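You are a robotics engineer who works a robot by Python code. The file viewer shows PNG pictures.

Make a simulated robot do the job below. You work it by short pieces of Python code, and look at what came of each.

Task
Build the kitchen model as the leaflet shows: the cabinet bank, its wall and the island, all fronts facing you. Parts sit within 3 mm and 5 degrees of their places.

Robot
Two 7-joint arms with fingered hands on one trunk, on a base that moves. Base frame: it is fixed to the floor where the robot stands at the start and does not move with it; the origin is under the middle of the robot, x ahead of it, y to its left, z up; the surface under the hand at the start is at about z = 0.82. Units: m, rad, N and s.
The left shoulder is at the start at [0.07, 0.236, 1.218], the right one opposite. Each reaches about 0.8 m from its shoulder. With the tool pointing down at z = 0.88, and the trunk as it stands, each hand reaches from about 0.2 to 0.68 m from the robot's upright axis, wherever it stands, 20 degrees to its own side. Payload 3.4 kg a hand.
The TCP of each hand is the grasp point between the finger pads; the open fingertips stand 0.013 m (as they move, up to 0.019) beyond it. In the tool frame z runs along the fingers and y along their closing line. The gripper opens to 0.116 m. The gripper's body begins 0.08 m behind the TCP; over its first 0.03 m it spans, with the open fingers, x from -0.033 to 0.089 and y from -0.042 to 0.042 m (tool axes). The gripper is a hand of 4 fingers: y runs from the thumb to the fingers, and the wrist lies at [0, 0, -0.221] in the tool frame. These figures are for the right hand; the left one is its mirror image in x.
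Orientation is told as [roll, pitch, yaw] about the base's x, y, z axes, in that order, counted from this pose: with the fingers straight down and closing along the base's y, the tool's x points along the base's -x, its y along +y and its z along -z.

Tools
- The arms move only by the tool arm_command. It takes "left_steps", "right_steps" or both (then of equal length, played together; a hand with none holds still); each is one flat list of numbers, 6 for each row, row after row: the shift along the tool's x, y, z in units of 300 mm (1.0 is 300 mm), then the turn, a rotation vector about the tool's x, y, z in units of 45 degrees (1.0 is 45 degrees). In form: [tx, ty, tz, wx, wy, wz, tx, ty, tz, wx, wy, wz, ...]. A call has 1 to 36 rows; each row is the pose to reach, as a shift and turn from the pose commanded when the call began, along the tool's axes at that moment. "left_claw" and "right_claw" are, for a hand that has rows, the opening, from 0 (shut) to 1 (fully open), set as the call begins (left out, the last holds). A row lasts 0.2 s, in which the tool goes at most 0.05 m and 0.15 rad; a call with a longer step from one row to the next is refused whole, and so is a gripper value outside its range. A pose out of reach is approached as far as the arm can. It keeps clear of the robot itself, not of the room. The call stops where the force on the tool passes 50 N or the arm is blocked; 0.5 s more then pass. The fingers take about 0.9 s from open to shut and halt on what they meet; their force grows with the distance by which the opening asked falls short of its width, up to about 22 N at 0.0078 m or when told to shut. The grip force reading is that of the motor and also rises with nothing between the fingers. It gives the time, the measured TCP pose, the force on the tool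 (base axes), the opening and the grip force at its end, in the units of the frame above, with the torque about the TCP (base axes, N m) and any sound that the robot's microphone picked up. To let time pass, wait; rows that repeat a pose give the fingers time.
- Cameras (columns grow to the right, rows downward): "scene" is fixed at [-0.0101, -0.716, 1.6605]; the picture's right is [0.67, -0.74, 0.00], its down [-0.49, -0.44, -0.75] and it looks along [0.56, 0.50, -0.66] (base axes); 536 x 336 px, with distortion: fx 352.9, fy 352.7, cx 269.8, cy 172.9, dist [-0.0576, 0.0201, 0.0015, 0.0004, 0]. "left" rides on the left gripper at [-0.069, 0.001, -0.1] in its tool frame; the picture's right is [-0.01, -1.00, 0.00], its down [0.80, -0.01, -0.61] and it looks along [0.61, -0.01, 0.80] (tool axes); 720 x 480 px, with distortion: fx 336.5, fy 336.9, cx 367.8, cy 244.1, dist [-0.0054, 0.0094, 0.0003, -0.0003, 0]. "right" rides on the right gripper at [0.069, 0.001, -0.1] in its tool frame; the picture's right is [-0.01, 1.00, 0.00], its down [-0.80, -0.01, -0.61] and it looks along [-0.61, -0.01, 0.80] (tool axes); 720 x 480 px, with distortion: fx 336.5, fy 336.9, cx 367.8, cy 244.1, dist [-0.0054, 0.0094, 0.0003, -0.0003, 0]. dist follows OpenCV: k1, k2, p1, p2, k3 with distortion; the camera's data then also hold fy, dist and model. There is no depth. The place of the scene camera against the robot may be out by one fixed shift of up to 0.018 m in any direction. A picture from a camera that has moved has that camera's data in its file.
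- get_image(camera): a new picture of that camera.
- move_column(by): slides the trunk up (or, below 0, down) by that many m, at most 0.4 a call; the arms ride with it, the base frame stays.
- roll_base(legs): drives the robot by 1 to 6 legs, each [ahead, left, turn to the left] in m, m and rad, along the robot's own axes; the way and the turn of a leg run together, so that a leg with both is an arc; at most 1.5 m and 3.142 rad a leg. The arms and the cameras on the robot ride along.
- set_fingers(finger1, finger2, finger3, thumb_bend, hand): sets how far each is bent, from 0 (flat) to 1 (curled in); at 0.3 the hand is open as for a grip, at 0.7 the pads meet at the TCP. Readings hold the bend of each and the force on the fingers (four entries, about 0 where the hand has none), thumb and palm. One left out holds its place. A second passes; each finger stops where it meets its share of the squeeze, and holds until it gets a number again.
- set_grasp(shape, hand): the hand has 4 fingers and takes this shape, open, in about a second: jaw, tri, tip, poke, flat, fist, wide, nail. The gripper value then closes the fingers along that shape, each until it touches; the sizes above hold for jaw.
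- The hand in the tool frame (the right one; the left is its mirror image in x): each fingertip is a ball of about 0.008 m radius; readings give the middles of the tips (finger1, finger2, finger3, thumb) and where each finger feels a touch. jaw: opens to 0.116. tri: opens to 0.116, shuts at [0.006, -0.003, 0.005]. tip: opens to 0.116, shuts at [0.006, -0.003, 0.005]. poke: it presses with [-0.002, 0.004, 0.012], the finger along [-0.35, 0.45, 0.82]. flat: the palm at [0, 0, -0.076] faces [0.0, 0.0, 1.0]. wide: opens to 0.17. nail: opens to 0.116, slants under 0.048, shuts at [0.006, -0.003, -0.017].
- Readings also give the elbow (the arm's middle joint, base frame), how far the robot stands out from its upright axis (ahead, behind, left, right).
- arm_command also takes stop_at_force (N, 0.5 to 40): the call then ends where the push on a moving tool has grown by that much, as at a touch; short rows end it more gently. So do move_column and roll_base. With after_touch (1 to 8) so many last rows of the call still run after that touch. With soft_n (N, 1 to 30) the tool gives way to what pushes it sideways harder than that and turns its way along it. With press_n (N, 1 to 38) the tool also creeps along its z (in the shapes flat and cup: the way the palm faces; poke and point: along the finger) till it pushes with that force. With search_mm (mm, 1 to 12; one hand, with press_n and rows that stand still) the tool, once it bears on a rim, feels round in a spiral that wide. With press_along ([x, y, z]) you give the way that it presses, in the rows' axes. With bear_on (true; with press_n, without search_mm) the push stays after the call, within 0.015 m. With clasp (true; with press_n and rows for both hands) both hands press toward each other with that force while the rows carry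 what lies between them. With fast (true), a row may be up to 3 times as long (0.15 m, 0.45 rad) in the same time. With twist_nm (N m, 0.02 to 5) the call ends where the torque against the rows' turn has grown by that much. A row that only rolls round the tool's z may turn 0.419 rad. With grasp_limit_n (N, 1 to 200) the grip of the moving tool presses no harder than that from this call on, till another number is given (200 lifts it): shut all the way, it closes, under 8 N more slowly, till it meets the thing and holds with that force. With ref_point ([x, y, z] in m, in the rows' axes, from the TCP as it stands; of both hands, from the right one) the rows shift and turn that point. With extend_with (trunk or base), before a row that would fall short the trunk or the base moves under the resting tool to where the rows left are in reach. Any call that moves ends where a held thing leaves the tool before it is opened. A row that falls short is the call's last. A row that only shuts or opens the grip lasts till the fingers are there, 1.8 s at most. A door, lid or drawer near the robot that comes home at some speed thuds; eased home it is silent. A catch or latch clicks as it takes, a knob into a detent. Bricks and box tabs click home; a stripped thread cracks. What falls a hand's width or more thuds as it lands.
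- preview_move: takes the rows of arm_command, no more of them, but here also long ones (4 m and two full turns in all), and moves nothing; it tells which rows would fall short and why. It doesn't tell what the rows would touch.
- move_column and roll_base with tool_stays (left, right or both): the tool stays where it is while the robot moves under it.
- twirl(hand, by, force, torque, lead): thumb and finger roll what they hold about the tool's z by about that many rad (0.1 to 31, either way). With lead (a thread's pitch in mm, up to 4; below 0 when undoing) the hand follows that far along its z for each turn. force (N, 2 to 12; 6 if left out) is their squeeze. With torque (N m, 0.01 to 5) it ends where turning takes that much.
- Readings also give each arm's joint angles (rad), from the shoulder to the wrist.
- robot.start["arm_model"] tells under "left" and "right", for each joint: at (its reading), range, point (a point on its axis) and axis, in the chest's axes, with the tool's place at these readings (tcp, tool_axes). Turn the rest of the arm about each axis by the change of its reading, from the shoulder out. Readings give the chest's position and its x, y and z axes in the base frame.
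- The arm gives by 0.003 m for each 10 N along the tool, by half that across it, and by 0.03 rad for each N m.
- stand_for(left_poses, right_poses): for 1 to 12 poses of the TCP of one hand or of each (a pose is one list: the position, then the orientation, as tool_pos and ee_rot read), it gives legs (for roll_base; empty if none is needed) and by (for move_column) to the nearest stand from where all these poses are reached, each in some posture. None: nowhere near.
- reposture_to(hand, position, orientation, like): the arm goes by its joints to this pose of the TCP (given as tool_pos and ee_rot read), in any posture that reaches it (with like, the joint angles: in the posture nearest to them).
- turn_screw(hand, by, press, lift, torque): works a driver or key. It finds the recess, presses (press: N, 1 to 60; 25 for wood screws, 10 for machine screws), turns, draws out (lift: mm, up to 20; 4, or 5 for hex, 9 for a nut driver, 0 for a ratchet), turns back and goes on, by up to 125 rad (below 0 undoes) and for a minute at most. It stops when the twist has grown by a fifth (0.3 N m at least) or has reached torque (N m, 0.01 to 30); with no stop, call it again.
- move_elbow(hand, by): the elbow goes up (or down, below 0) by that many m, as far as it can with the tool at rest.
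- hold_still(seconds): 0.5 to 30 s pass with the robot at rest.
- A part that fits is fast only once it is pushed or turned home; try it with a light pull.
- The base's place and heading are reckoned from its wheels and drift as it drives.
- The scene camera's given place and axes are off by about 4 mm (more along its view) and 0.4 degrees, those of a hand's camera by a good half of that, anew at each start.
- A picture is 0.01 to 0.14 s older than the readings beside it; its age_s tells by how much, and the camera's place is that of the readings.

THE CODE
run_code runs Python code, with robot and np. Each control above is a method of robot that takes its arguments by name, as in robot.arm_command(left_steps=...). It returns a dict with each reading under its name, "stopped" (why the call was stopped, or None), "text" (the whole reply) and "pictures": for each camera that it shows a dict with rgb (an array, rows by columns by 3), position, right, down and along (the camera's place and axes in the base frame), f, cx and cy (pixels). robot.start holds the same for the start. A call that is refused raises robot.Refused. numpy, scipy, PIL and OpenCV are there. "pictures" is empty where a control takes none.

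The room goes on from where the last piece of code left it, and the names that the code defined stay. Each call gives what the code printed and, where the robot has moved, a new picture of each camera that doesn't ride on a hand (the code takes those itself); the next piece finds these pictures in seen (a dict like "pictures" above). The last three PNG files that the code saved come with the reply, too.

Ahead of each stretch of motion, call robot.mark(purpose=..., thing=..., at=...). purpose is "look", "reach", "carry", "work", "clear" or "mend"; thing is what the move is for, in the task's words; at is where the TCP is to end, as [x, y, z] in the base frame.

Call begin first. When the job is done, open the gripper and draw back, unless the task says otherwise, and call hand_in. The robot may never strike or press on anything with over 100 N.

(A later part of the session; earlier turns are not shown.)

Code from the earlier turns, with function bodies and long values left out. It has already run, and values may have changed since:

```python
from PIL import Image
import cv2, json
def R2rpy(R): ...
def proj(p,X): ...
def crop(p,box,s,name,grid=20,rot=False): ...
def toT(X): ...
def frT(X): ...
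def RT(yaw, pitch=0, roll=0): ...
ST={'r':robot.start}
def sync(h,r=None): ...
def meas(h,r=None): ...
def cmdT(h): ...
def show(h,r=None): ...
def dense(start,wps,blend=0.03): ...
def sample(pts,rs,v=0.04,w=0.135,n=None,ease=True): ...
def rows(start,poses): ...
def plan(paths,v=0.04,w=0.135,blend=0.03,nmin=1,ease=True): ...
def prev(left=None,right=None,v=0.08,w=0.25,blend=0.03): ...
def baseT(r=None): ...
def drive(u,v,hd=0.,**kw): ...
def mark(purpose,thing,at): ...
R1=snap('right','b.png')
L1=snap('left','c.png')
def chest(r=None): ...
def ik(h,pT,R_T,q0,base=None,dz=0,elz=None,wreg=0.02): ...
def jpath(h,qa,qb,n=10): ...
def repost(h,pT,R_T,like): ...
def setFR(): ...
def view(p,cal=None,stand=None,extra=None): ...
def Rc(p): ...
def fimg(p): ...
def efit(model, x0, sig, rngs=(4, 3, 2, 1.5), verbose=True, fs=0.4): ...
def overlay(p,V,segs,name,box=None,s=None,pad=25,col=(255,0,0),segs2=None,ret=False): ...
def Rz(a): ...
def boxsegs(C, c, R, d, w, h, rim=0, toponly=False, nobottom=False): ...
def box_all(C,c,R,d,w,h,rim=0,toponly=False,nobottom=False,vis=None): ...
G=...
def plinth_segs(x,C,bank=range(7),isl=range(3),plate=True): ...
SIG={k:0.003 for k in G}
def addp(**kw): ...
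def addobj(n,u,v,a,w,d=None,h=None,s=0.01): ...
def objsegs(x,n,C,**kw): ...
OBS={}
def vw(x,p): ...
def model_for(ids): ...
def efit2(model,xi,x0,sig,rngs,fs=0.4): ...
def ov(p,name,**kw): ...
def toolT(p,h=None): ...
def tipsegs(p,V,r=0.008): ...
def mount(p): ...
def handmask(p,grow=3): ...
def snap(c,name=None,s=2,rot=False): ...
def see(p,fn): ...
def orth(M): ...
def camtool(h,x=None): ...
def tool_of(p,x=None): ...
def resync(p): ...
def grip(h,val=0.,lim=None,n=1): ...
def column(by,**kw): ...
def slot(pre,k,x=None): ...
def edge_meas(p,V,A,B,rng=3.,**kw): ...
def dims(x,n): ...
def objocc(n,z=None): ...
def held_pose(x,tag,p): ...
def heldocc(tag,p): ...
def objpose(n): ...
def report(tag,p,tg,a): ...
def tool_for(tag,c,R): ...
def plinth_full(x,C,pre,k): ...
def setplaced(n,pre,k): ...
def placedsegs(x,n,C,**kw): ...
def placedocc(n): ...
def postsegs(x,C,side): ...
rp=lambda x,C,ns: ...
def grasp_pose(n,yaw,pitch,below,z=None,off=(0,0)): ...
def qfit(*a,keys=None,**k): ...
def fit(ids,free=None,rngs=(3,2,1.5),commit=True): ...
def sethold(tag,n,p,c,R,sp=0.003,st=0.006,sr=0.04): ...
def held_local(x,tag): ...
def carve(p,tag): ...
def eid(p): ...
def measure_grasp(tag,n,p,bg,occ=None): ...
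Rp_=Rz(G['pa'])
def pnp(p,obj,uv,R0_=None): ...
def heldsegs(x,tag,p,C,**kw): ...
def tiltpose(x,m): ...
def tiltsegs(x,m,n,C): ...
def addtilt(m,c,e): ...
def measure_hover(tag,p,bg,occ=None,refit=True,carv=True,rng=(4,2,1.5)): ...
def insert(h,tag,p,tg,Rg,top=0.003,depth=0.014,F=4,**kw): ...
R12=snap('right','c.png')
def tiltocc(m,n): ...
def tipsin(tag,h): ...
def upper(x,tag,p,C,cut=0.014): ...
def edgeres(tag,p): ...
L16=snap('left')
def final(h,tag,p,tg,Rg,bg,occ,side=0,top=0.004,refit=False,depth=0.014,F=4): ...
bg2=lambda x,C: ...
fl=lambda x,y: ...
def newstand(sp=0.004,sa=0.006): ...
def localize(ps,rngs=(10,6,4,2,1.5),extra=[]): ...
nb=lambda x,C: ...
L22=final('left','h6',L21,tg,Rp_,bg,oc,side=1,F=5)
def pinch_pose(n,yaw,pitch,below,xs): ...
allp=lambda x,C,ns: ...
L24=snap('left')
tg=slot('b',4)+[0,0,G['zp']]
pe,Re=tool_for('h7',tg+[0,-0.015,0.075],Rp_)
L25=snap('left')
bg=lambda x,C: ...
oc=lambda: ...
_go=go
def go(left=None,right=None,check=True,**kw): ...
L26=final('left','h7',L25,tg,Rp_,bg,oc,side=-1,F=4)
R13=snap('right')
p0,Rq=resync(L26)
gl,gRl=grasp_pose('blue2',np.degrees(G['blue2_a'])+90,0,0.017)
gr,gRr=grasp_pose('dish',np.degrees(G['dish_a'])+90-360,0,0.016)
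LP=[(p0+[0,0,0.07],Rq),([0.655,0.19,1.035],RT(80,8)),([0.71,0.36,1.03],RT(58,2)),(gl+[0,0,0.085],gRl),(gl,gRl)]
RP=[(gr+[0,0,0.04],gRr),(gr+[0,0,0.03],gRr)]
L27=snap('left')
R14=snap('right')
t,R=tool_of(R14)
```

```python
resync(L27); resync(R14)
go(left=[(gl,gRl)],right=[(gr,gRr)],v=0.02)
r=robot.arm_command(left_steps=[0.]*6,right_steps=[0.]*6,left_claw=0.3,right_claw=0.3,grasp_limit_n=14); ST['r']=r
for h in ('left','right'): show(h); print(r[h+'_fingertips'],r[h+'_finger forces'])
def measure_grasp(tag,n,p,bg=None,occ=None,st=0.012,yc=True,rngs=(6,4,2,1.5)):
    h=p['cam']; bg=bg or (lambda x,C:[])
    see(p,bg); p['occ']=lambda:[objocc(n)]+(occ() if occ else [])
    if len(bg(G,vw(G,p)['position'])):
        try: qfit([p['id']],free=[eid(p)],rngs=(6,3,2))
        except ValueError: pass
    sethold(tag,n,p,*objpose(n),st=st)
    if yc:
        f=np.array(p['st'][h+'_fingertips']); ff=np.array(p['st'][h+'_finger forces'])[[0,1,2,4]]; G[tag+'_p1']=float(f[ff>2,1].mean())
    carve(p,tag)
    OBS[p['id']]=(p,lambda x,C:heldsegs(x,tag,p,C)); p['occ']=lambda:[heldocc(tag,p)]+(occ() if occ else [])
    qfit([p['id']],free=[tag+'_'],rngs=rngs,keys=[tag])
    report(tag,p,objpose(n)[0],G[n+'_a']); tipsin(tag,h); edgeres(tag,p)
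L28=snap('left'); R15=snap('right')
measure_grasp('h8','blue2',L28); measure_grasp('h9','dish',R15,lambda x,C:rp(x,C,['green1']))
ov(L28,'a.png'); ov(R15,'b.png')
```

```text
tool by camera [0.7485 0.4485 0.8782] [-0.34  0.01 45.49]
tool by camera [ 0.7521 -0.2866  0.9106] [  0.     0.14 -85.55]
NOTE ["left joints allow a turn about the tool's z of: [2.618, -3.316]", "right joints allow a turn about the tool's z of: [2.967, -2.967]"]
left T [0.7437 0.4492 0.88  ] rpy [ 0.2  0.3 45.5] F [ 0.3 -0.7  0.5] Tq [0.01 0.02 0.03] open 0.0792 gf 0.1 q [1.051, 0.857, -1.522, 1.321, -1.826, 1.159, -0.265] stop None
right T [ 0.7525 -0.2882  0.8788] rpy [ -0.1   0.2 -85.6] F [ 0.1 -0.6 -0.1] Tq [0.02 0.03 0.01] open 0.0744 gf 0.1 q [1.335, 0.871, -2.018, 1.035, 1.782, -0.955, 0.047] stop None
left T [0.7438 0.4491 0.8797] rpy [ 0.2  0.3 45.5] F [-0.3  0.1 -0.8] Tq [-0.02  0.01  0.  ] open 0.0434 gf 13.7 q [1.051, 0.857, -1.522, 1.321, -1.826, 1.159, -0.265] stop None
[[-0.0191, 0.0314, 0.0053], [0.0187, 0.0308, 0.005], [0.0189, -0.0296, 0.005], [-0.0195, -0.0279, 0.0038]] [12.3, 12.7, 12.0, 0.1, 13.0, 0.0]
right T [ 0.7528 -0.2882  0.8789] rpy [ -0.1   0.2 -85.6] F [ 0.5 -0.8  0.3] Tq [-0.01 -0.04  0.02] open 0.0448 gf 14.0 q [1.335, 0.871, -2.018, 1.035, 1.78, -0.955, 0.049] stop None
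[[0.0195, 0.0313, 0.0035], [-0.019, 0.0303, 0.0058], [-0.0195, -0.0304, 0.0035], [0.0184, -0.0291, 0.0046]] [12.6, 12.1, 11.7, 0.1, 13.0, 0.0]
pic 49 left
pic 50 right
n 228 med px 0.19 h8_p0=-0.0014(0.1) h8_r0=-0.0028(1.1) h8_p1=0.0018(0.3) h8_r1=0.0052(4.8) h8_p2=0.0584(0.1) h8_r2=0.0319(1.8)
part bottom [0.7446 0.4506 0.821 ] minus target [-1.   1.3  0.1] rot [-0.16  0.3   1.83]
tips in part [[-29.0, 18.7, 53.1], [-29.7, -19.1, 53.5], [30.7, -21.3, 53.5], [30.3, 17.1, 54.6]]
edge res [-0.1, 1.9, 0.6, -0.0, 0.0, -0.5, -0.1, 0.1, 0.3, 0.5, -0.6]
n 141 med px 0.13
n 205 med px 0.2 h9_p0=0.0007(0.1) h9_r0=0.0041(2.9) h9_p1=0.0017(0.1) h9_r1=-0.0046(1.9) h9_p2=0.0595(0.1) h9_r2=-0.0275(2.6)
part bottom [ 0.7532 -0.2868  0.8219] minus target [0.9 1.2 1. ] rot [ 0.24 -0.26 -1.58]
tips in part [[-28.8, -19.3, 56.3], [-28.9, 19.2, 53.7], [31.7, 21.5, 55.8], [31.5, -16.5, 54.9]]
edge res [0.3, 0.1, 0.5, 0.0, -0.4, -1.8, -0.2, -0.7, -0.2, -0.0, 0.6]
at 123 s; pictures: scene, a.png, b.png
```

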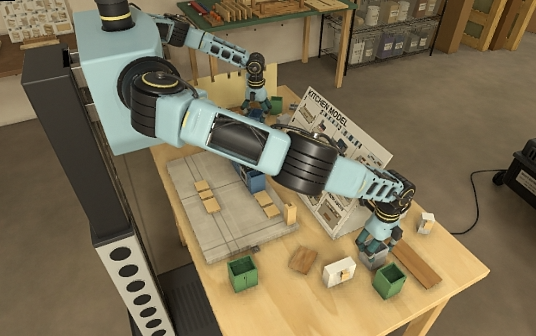

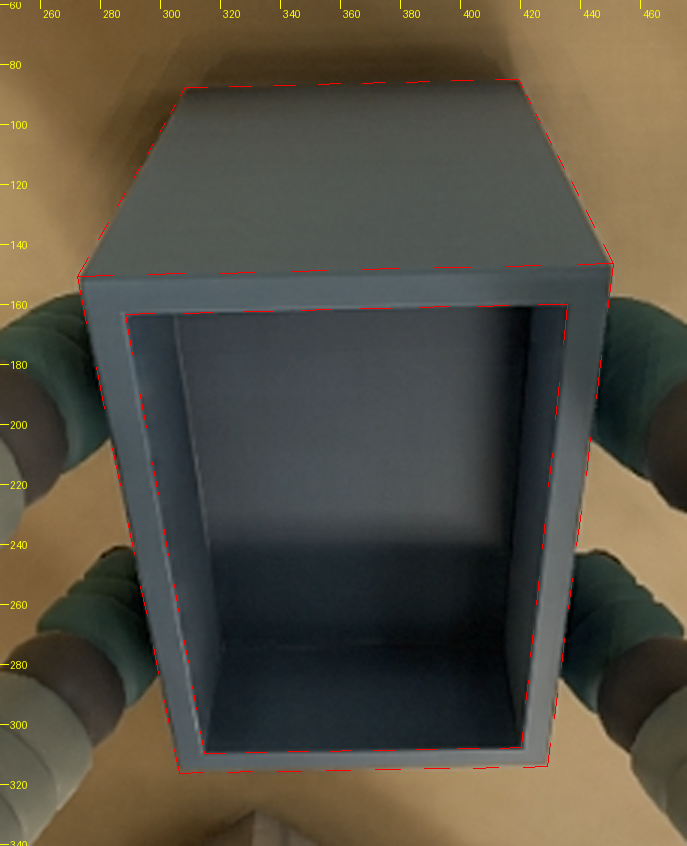

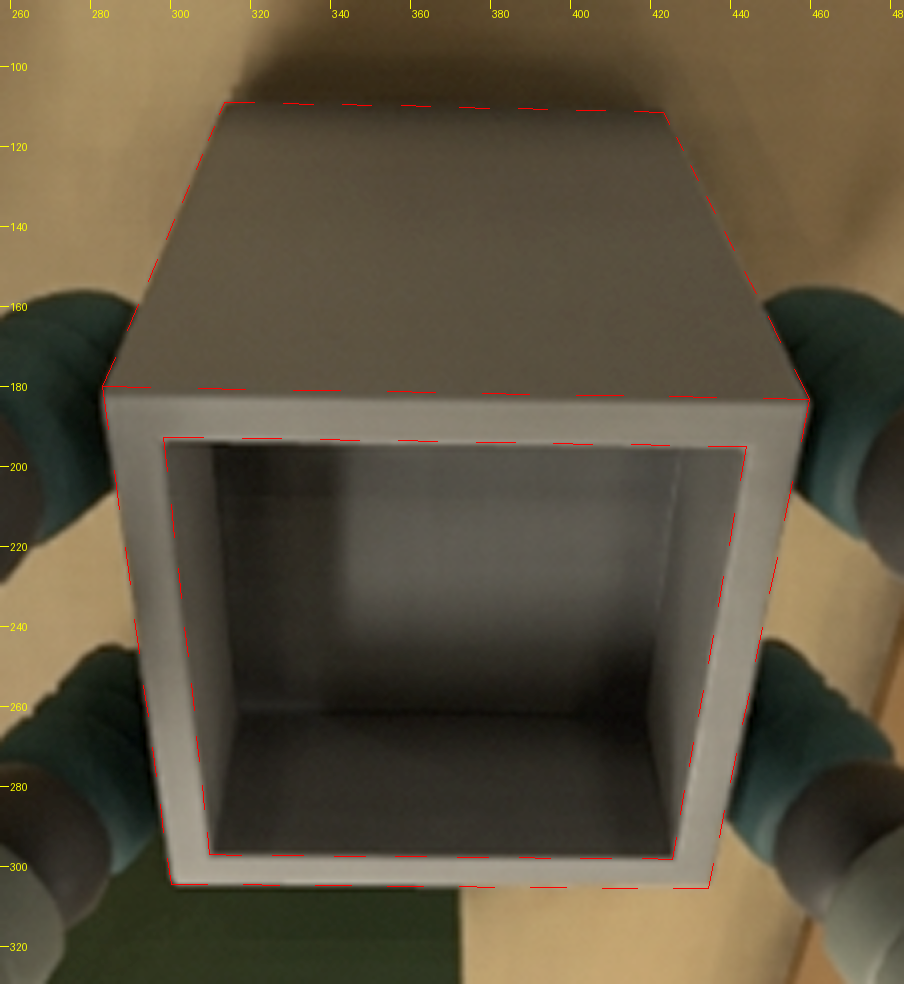

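```python
tg=slot('b',5)+[0,0,G['zp']]
pl,Rl_=resync(L28); pr,Rr_=resync(R15)
pe,Re=tool_for('h8',tg+[0,-0.01,0.075],Rp_)
mark('carry','blue two-door cabinet',tool_for('h8',tg-[0,0,0.009],Rp_)[0])
LP=[(pl+[0,0,0.11],Rl_),([0.68,0.30,1.06],RT(70)),([0.62,0.13,1.03],Re),(pe,Re)]
RP=[(pr+[0,0,0.06],Rr_),(pr+[-0.01,-0.02,0.115],RT(-75)),([0.66,-0.28,1.0],RT(5)),([0.60,-0.22,0.995],RT(88))]
go(left=LP,right=RP,blend=0.025)
L29=snap('left'); R16=snap('right')
addp(**{k:(G[k],0.001) for k in ('ovenP_u','ovenP_v','drawLP_u','drawLP_v')})
bg=lambda x,C:plinth_segs(x,C,[5,6],[0,1,2])+postsegs(x,C,'r')+allp(x,C,['drawL','oven'])
oc=lambda:[placedocc('drawL'),placedocc('oven')]
measure_hover('h8',L29,bg,oc,refit=True,rng=(4,2,1.5)); edgeres('h8',L29); report('h8',L29,tg,G['pa']); ov(L29,'a.png',box=(0,0,720,480))
crop(R16,(0,0,720,480),2,'b.png',grid=50)
```

```text
tool by camera [0.7453 0.4483 0.8794] [ 0.24  0.27 45.43]
tool by camera [ 0.7516 -0.2878  0.8814] [ -0.03   0.16 -85.58]
!! off by left 0.0041
!! off by right 0.0043
NOTE ["left joints allow a turn about the tool's z of: [4.538, -1.745]", "right joints allow a turn about the tool's z of: [5.411, -0.524]"]
left T [0.5792 0.0334 0.9832] rpy [-0.3 -0.1 88. ] F [ 0.1 -0.4 -0.6] Tq [-0.02 -0.03  0.04] open 0.0434 gf 14.6 q [1.152, -0.016, -1.595, 1.581, -1.995, 1.559, 1.574] stop None
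right T [ 0.603  -0.2175  0.9933] rpy [ 0.1  0.2 87.8] F [-0.1  0.6 -0.1] Tq [-0.   -0.02  0.  ] open 0.0446 gf 13.9 q [1.581, 1.489, -1.972, 2.121, 1.354, -1.243, -2.44] stop None
pic 51 left
pic 52 right
n 313 med px 0.17 h8_p0=-0.0013(0.1) h8_r0=0.0031(0.8) h8_p1=0.0015(0.1) h8_r1=0.0026(1.6) h8_p2=0.0587(0.1) h8_r2=0.0291(1.5)
n 495 med px 0.18
e [-0.0002, -0.0009, 0.0013, 0.0006, -0.0008, 0.001]
edge res [0.2, 0.0, 0.3, -1.5, -0.1, -0.7, -0.6, -0.1, -0.0, 0.1, -0.1]
part bottom [0.5793 0.0354 0.9232] minus target [ -1.7 -10.3  75.3] rot [ 0.5  -0.23 -0.07]
at 130 s; pictures: scene, a.png, b.png
```

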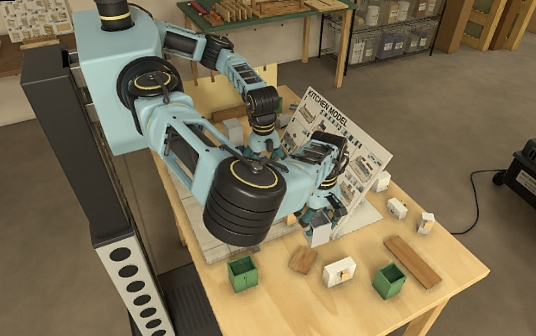

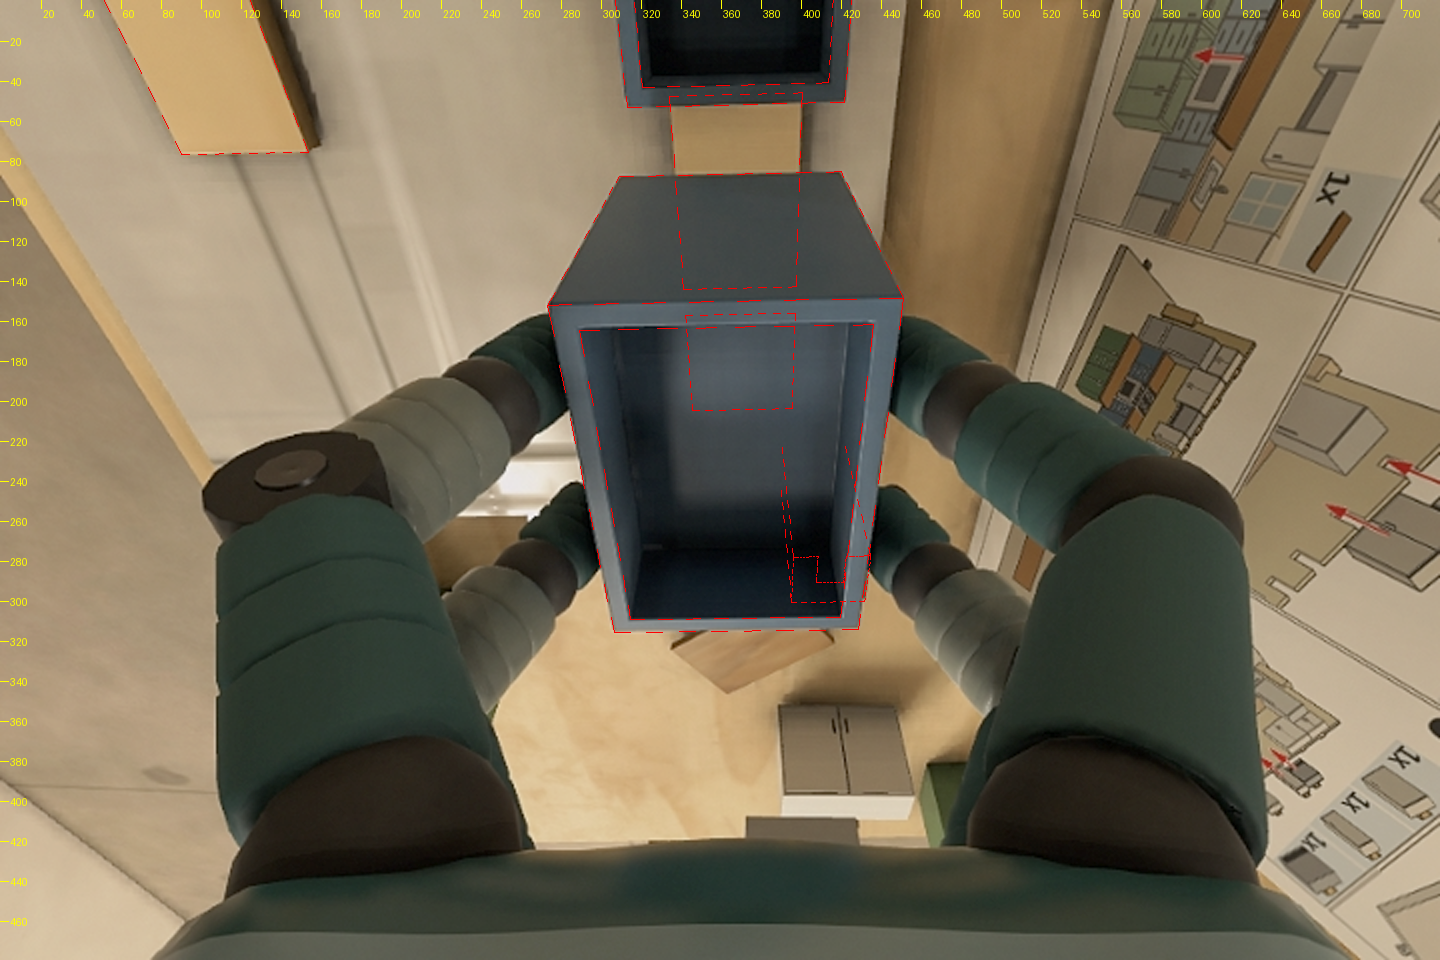

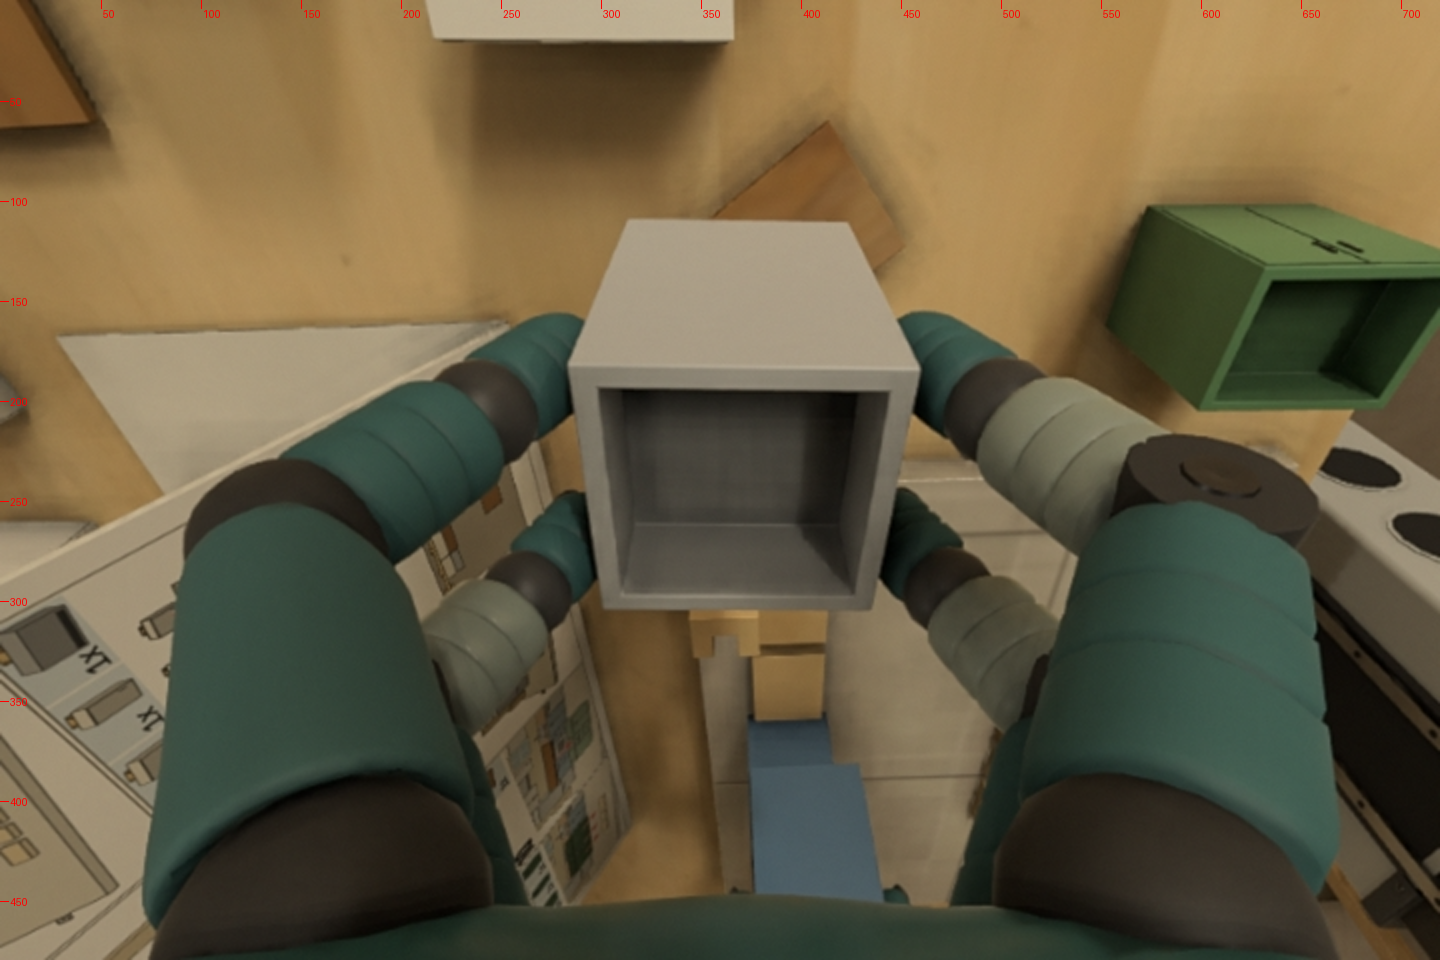

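```python
L30=final('left','h8',L29,tg,Rp_,bg,oc,side=-1,F=4)
ov(L30,'a.png',box=(0,0,720,480))
```

```text
tool by camera [0.5807 0.034  0.9819] [-0.13 -0.06 88.1 ]
NOTE ["left joints allow a turn about the tool's z of: [4.538, -1.92]"]
pic 53 left
n 591 med px 0.2
e [-0.0002, -0.0003, 0.0007, 0.0038, 0.0002, -0.001]
part bottom [0.5811 0.0458 0.8519] minus target [0.1 0.  4.1] rot [ 0.01  0.02 -0.15]
edge res [0.2, -0.2, 0.4, -1.5, -0.1, -0.6, -0.6, -0.1, None, -0.0, -0.2]
tool by camera [0.5827 0.0449 0.9107] [ 0.11  0.44 88.02]
STOPPED stopped in row 8 (left hand): the force on the tool changed by as much as was asked; the commanded pose now lies on the row's line, as far along as the tool got
NOTE ["left joints allow a turn about the tool's z of: [4.538, -1.92]", "stopped in row 8 (left hand): the force on the tool changed by as much as was asked; the commanded pose now lies on the row's line, as far along as the tool got"]
left T [0.5817 0.0447 0.8989] rpy [ 0.2  0.3 88. ] F [-1.1  0.2  0.3] Tq [-0.02 -0.02  0.01] open 0.0434 gf 14.3 q [1.035, -0.005, -1.707, 1.442, -2.094, 1.382, 1.503] stop stopped in row 8 (left hand): the force on the tool changed by as much as was asked; the commanded pose now lies on the row's line, as far along as the tool got
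part bottom by reading minus target [-1.   0.1 -7.7]
pic 54 left
n 586 med px 0.24
e [-0.0002, -0.0007, 0.0009, 0.0033, -0.0002, 0.0004]
part bottom [0.5813 0.0458 0.8389] minus target [ 0.2  0.  -9. ] rot [ 0.03  0.02 -0.12]
edge res [0.3, None, 0.5, -1.5, -0.1, -0.5, -0.5, 0.0, None, None, None]
at 133 s; pictures: scene, a.png
```

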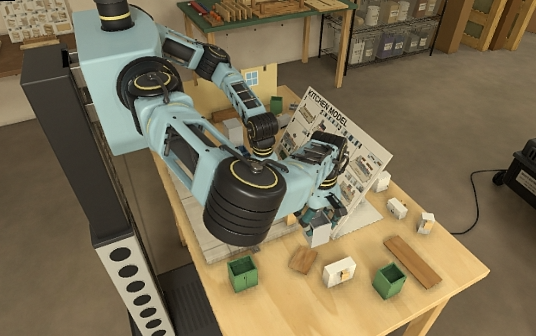

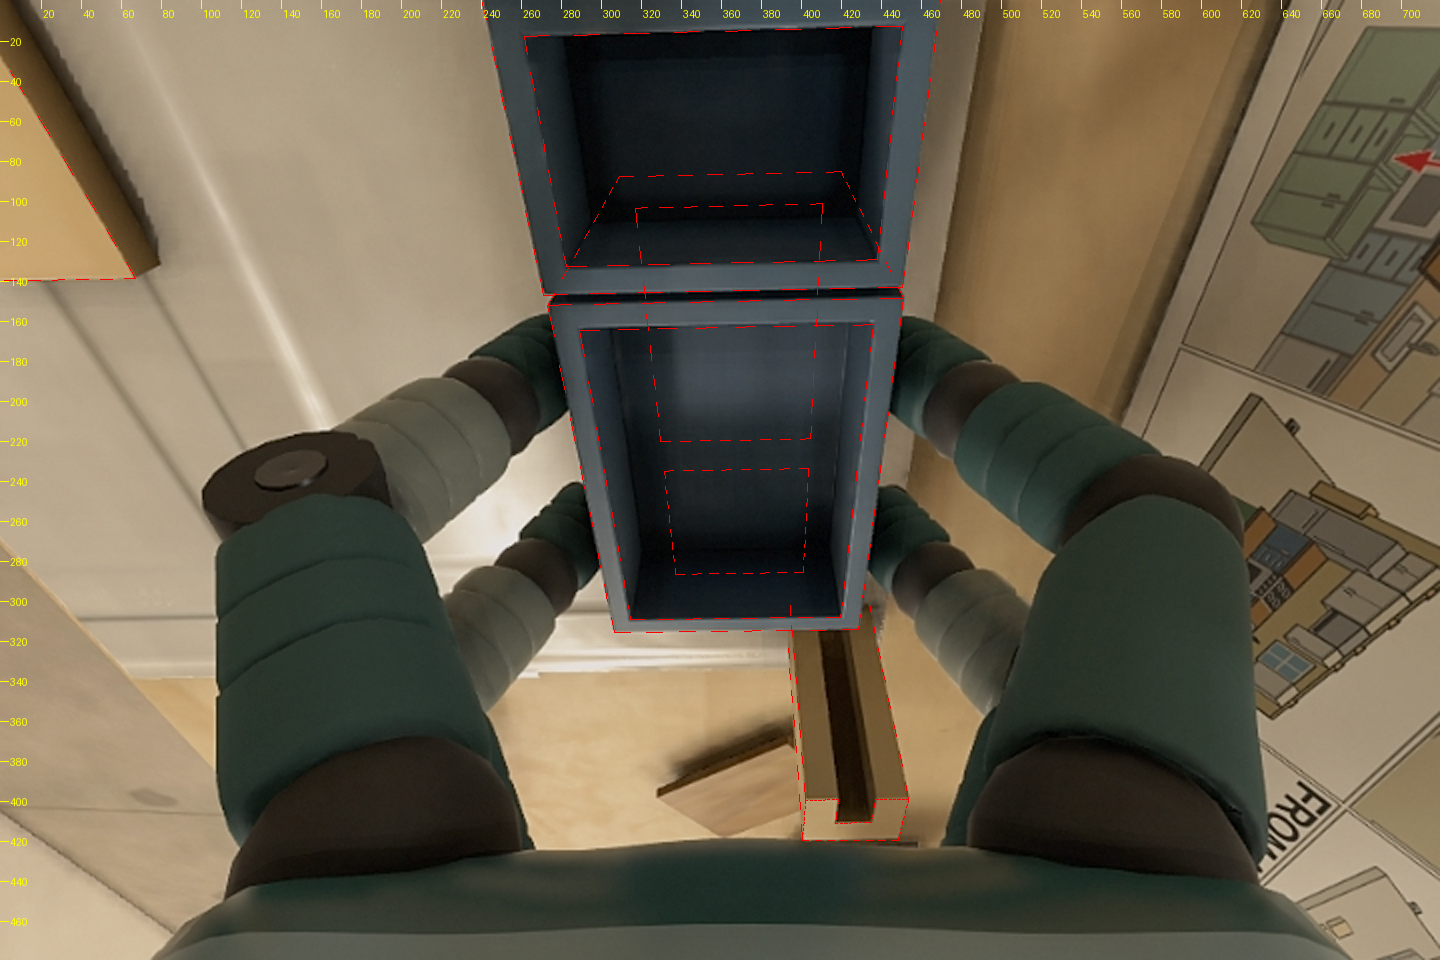

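```python
setplaced('blue2','b',5)
ims=[]
for p in (L26,L30,L22,L16,L25,L1):
    V=vw(G,p); S=objsegs(G,'tops',V['position'],toponly=True); c=proj(V,[[G['tops_u'],G['tops_v'],0.828]])[0].astype(int)
    x0=int(np.clip(c[0]-55,0,610)); y0=int(np.clip(c[1]-40,0,400))
    a=p['rgb'][y0:y0+80,x0:x0+110]; a=cv2.resize(a,None,fx=7,fy=7,interpolation=cv2.INTER_CUBIC); a=np.clip(255*(a/255.)**0.6,0,255).astype(np.uint8)
    if p is not L1: a=a[::-1,::-1]
    ims.append(a); print(p['id'],x0,y0,V['position'])
Image.fromarray(np.vstack([np.hstack(ims[:2]),np.hstack(ims[2:4])])).save('a.png')
Image.fromarray(np.hstack(ims[4:])).save('b.png')
crop(R1,(295,360,380,395),14,'c.png',grid=0,rot=True)
```

```text
45 310 295 [0.5832 0.1771 0.9902]
54 320 352 [0.584  0.1175 1.0006]
40 314 340 [0.5832 0.3722 1.0551]
31 313 326 [0.5819 0.2118 1.0931]
43 313 228 [0.5783 0.1603 1.0721]
2 600 124 [0.7833 0.2109 1.2813]
at 133 s; pictures: a.png, b.png, c.png
```

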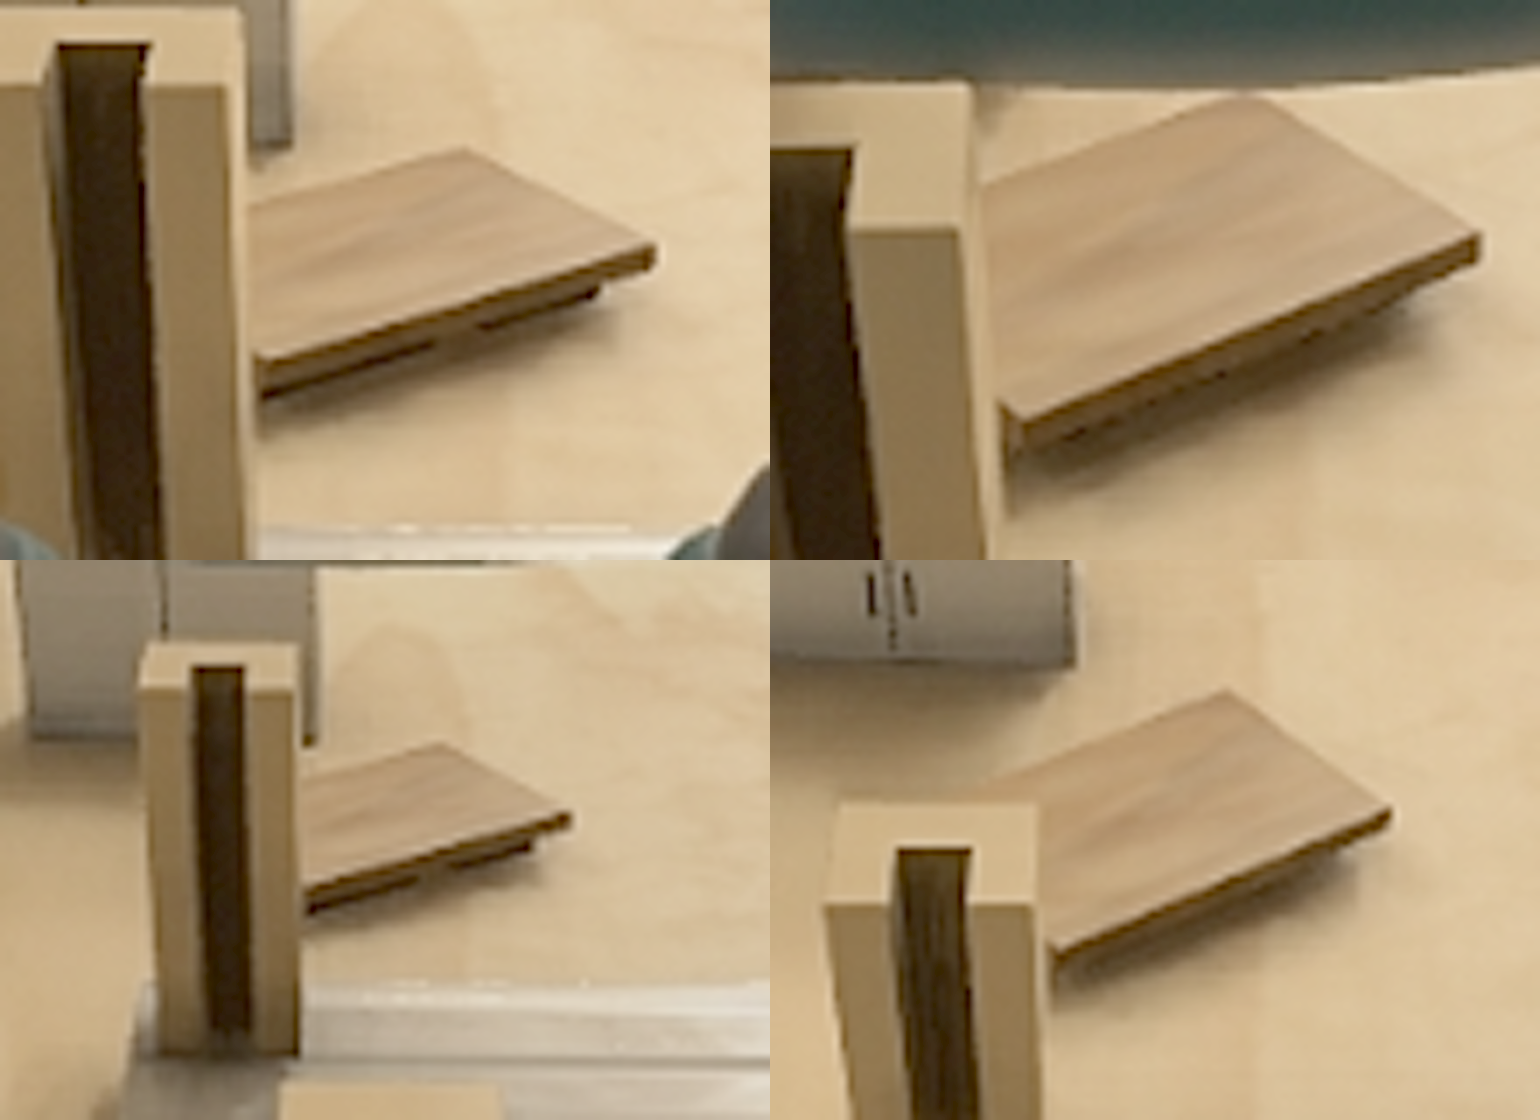

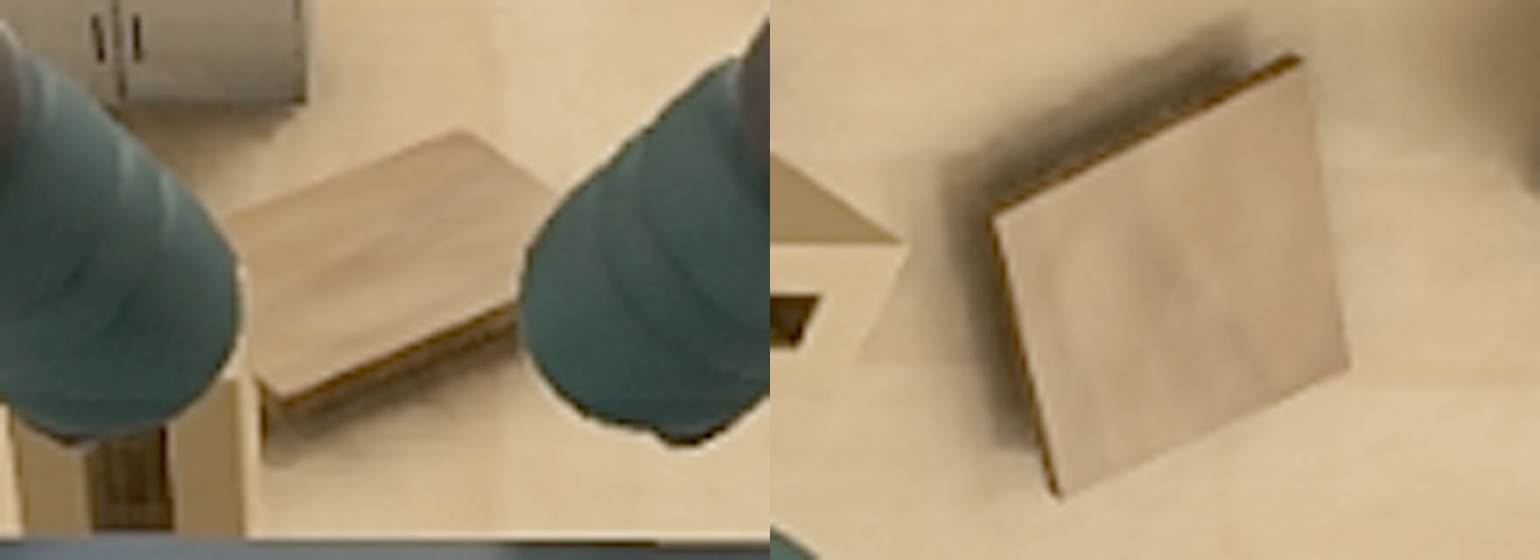

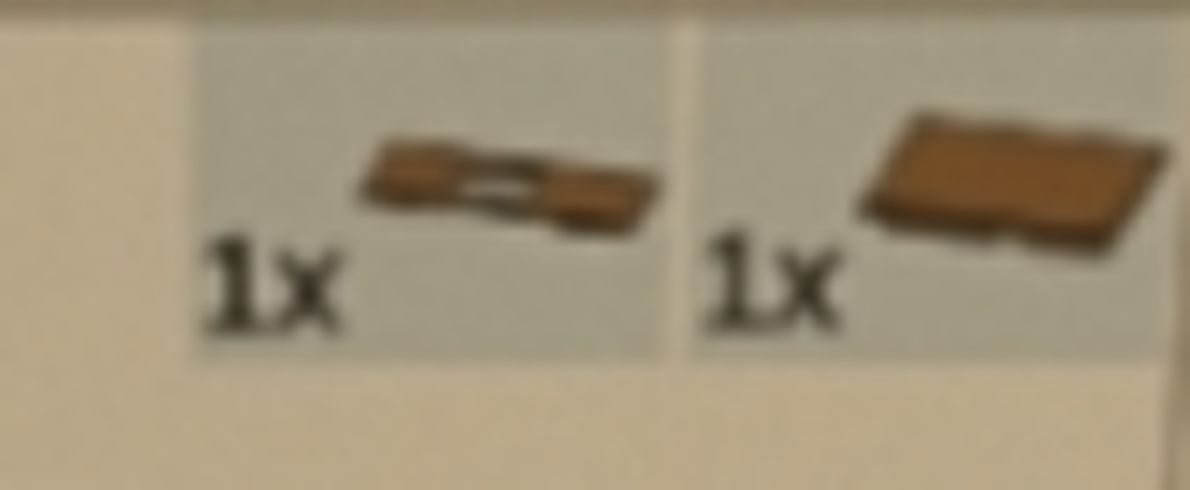

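```python
G['tops_a']=G['tops_a']-np.pi
p0,Rq=resync(L30)
carve(R16,'h9'); see(R16,lambda x,C:heldsegs(x,'h9',R16,C)); R16['occ']=lambda:[heldocc('h9',R16)]
qfit([R16['id']],free=['h9_','dish_w'],rngs=(4,2,1.5),keys=['h9','dish']); edgeres('h9',R16)
resync(R16)
mark('clear','blue two-door cabinet',p0+[0,0,0.06])
grip('left',0.68)
tg=slot('b',6)+[0,0,G['zp']]
pe,Re=tool_for('h9',tg+[0,-0.008,0.075],Rp_)
mark('carry','dishwasher',tool_for('h9',tg-[0,0,0.009],Rp_)[0])
LP=[(p0+[0,0,0.07],Rq),([0.60,0.14,1.04],RT(90)),([0.64,0.42,1.06],RT(90))]
go(left=LP,right=[(pe,Re)],blend=0.025)
R17=snap('right')
bg=lambda x,C:plinth_segs(x,C,[6],[0,1,2])+postsegs(x,C,'r')+allp(x,C,['blue2','drawL','oven','fridge'])
oc=lambda:[placedocc(n) for n in ('blue2','drawL','oven')]
measure_hover('h9',R17,bg,oc,refit=True,rng=(2,1.5)); edgeres('h9',R17); report('h9',R17,tg,G['pa']); ov(R17,'a.png',box=(0,0,720,480))
```

```text
tool by camera [0.5829 0.0448 0.8976] [ 0.12  0.41 88.05]
n 298 med px 0.19 dish_w=0.0492(0.1) h9_p0=0.0013(0.1) h9_r0=-0.0003(1.0) h9_p1=0.0018(0.1) h9_r1=-0.0044(1.5) h9_p2=0.0592(0.1) h9_r2=-0.0234(1.9)
edge res [0.1, -0.2, 0.1, 0.3, -0.1, -1.5, -0.2, 0.1, -0.2, 0.2, 0.2]
tool by camera [ 0.6019 -0.2193  0.9954] [ 0.15  0.16 87.9 ]
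left T [0.5819 0.0449 0.8991] rpy [ 0.2  0.3 88. ] F [-0.3 -0.4  0.4] Tq [-0.01 -0.01  0.  ] open 0.0791 gf 0.0 q [1.035, -0.005, -1.707, 1.442, -2.094, 1.382, 1.503] stop None
tips [[-0.0192, 0.047, 0.005], [0.0186, 0.0464, 0.0047], [0.0182, -0.0469, 0.0048], [-0.0184, -0.0461, 0.0051]] ff [0.0, 0.0, 0.1, 0.0, 0.1, 0.1]
['right_touch: [[0.0192, 0.026, 0.004], [-0.0176, 0.0256, 0.0054], [-0.0192, -0.0243, 0.0037], [0.0192, -0.0238, 0.0041]]']
NOTE ["left joints allow a turn about the tool's z of: [3.84, -2.094]", "right joints allow a turn about the tool's z of: [4.887, -1.222]"]
left T [0.6382 0.421  1.0586] rpy [-0.3  0.3 90.4] F [0.3 0.1 1.1] Tq [ 0.06 -0.01  0.  ] open 0.0792 gf 0.0 q [1.203, 1.292, -1.346, 2.135, -1.724, 1.508, 0.846] stop None
right T [ 0.584  -0.021   0.9827] rpy [ 0.   0.2 91.2] F [-0.4 -0.1 -1. ] Tq [0.   0.02 0.01] open 0.0446 gf 13.7 q [1.471, 0.899, -1.925, 2.217, 1.248, -1.272, -1.789] stop None
pic 55 right
n 327 med px 0.22 h9_p0=0.0013(0.1) h9_r0=-0.0015(1.0) h9_p1=0.0018(0.1) h9_r1=-0.0051(1.4) h9_p2=0.0593(0.1) h9_r2=-0.0227(1.9)
n 640 med px 0.24
e [-0.002, 0.0, -0.0006, -0.001, 0.0005, 0.0017]
edge res [0.2, -0.4, 0.1, 0.3, -0.1, -1.2, -0.1, 0.2, -0.1, 0.1, 0.1]
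part bottom [ 0.5837 -0.0228  0.9253] minus target [ 2.8 -7.6 77.4] rot [-0.09 -0.22  0.03]
at 139 s; pictures: scene, a.png
```

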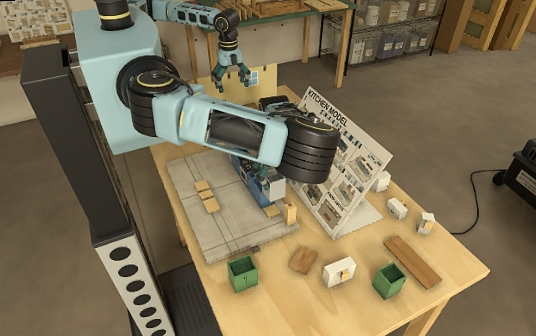

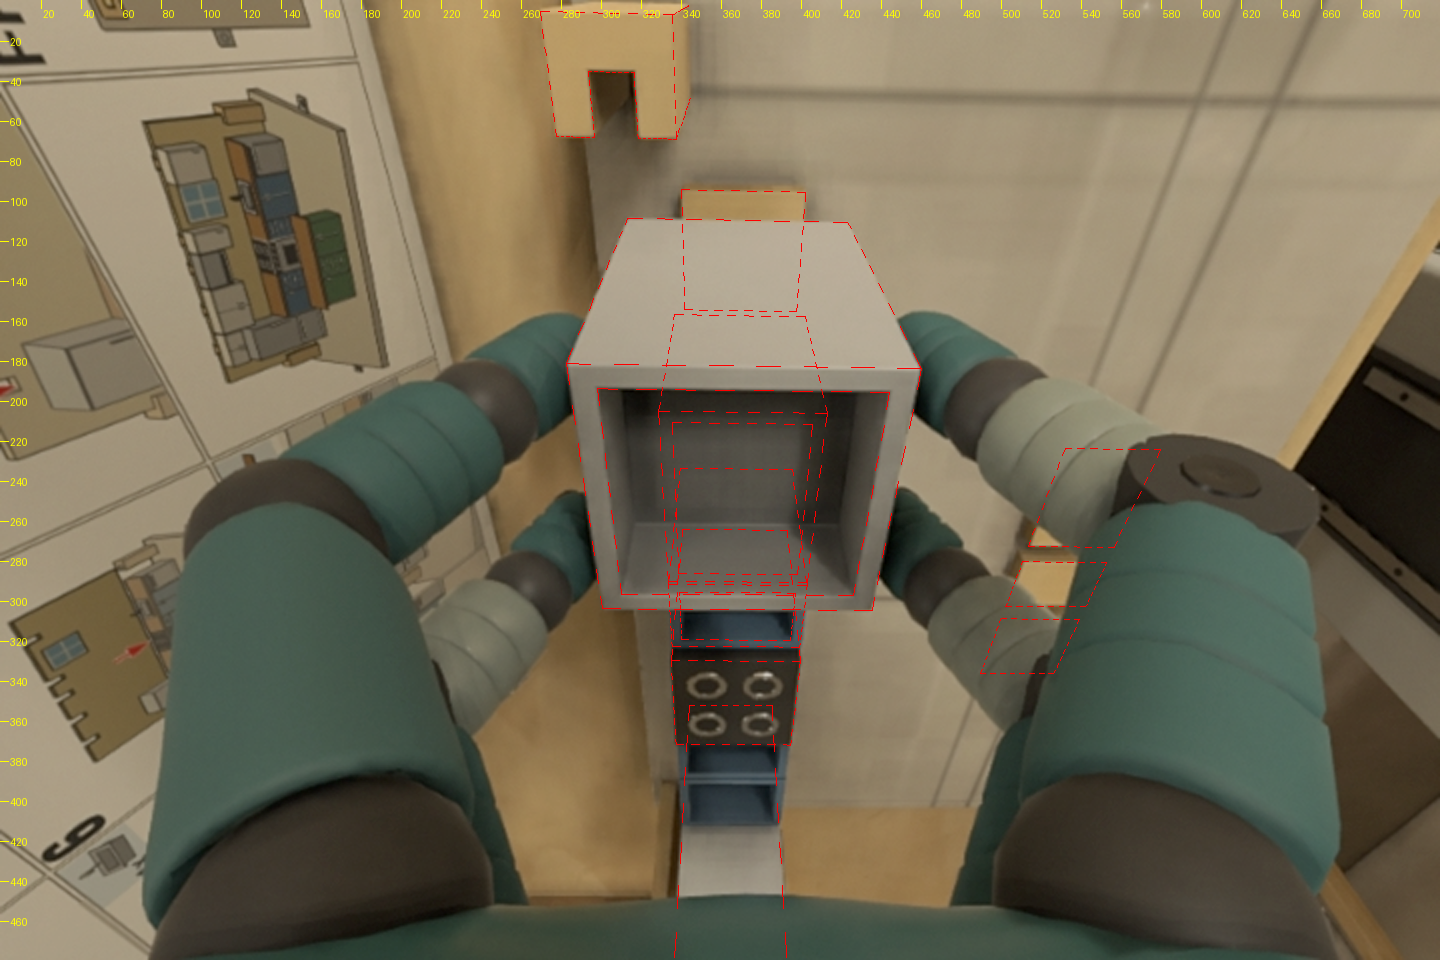

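```python
S4=snap('scene'); crop(S4,(225,150,305,225),12,'b.png')
R18=final('right','h9',R17,tg,Rp_,bg,oc,side=-1,F=4)
ov(R18,'a.png',box=(0,0,720,480))
S5=snap('scene'); crop(S5,(225,150,305,225),12,'c.png')
```

```text
pic 56 scene
tool by camera [ 0.5855 -0.0212  0.9846] [ 0.04  0.17 91.31]
!! off by right 0.0046
NOTE ["right joints allow a turn about the tool's z of: [5.934, -1.396]"]
pic 57 right
n 684 med px 0.25
e [-0.0011, -0.0001, 0.0004, 0.0002, -0.0008, 0.0012]
part bottom [ 0.5799 -0.0163  0.8499] minus target [-1.1 -1.1  2. ] rot [-0.21  0.1   0.08]
edge res [0.1, -0.6, 0.1, 0.4, -0.1, -1.3, -0.1, 0.2, -0.3, 0.0, 0.2]
tool by camera [ 0.582  -0.0146  0.9091] [ 0.37  0.29 91.37]
STOPPED stopped in row 7 (right hand): the force on the tool changed by as much as was asked; the commanded pose now lies on the row's line, as far along as the tool got
NOTE ["right joints allow a turn about the tool's z of: [5.934, -1.396]", "stopped in row 7 (right hand): the force on the tool changed by as much as was asked; the commanded pose now lies on the row's line, as far along as the tool got"]
right T [ 0.5817 -0.0133  0.8976] rpy [ 0.2  0.  91.4] F [ 0.2 -1.1 -0.3] Tq [-0.02 -0.02  0.02] open 0.0446 gf 13.7 q [1.302, 0.782, -2.014, 2.033, 1.075, -1.117, -1.758] stop stopped in row 7 (right hand): the force on the tool changed by as much as was asked; the commanded pose now lies on the row's line, as far along as the tool got
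part bottom by reading minus target [-1.1  0.5 -9.5]
pic 58 right
n 664 med px 0.28
e [-0.0013, 0.0006, 0.0007, -0.0007, -0.0033, 0.0032]
part bottom [ 0.5814 -0.0153  0.8397] minus target [ 0.5 -0.1 -8.1] rot [ 0.18 -0.07  0.11]
edge res [0.4, -0.2, 0.3, 0.2, -0.0, -1.4, -0.1, 0.2, -0.3, -0.3, 0.2]
pic 59 scene
at 142 s; pictures: scene, b.png, a.png, c.png
```

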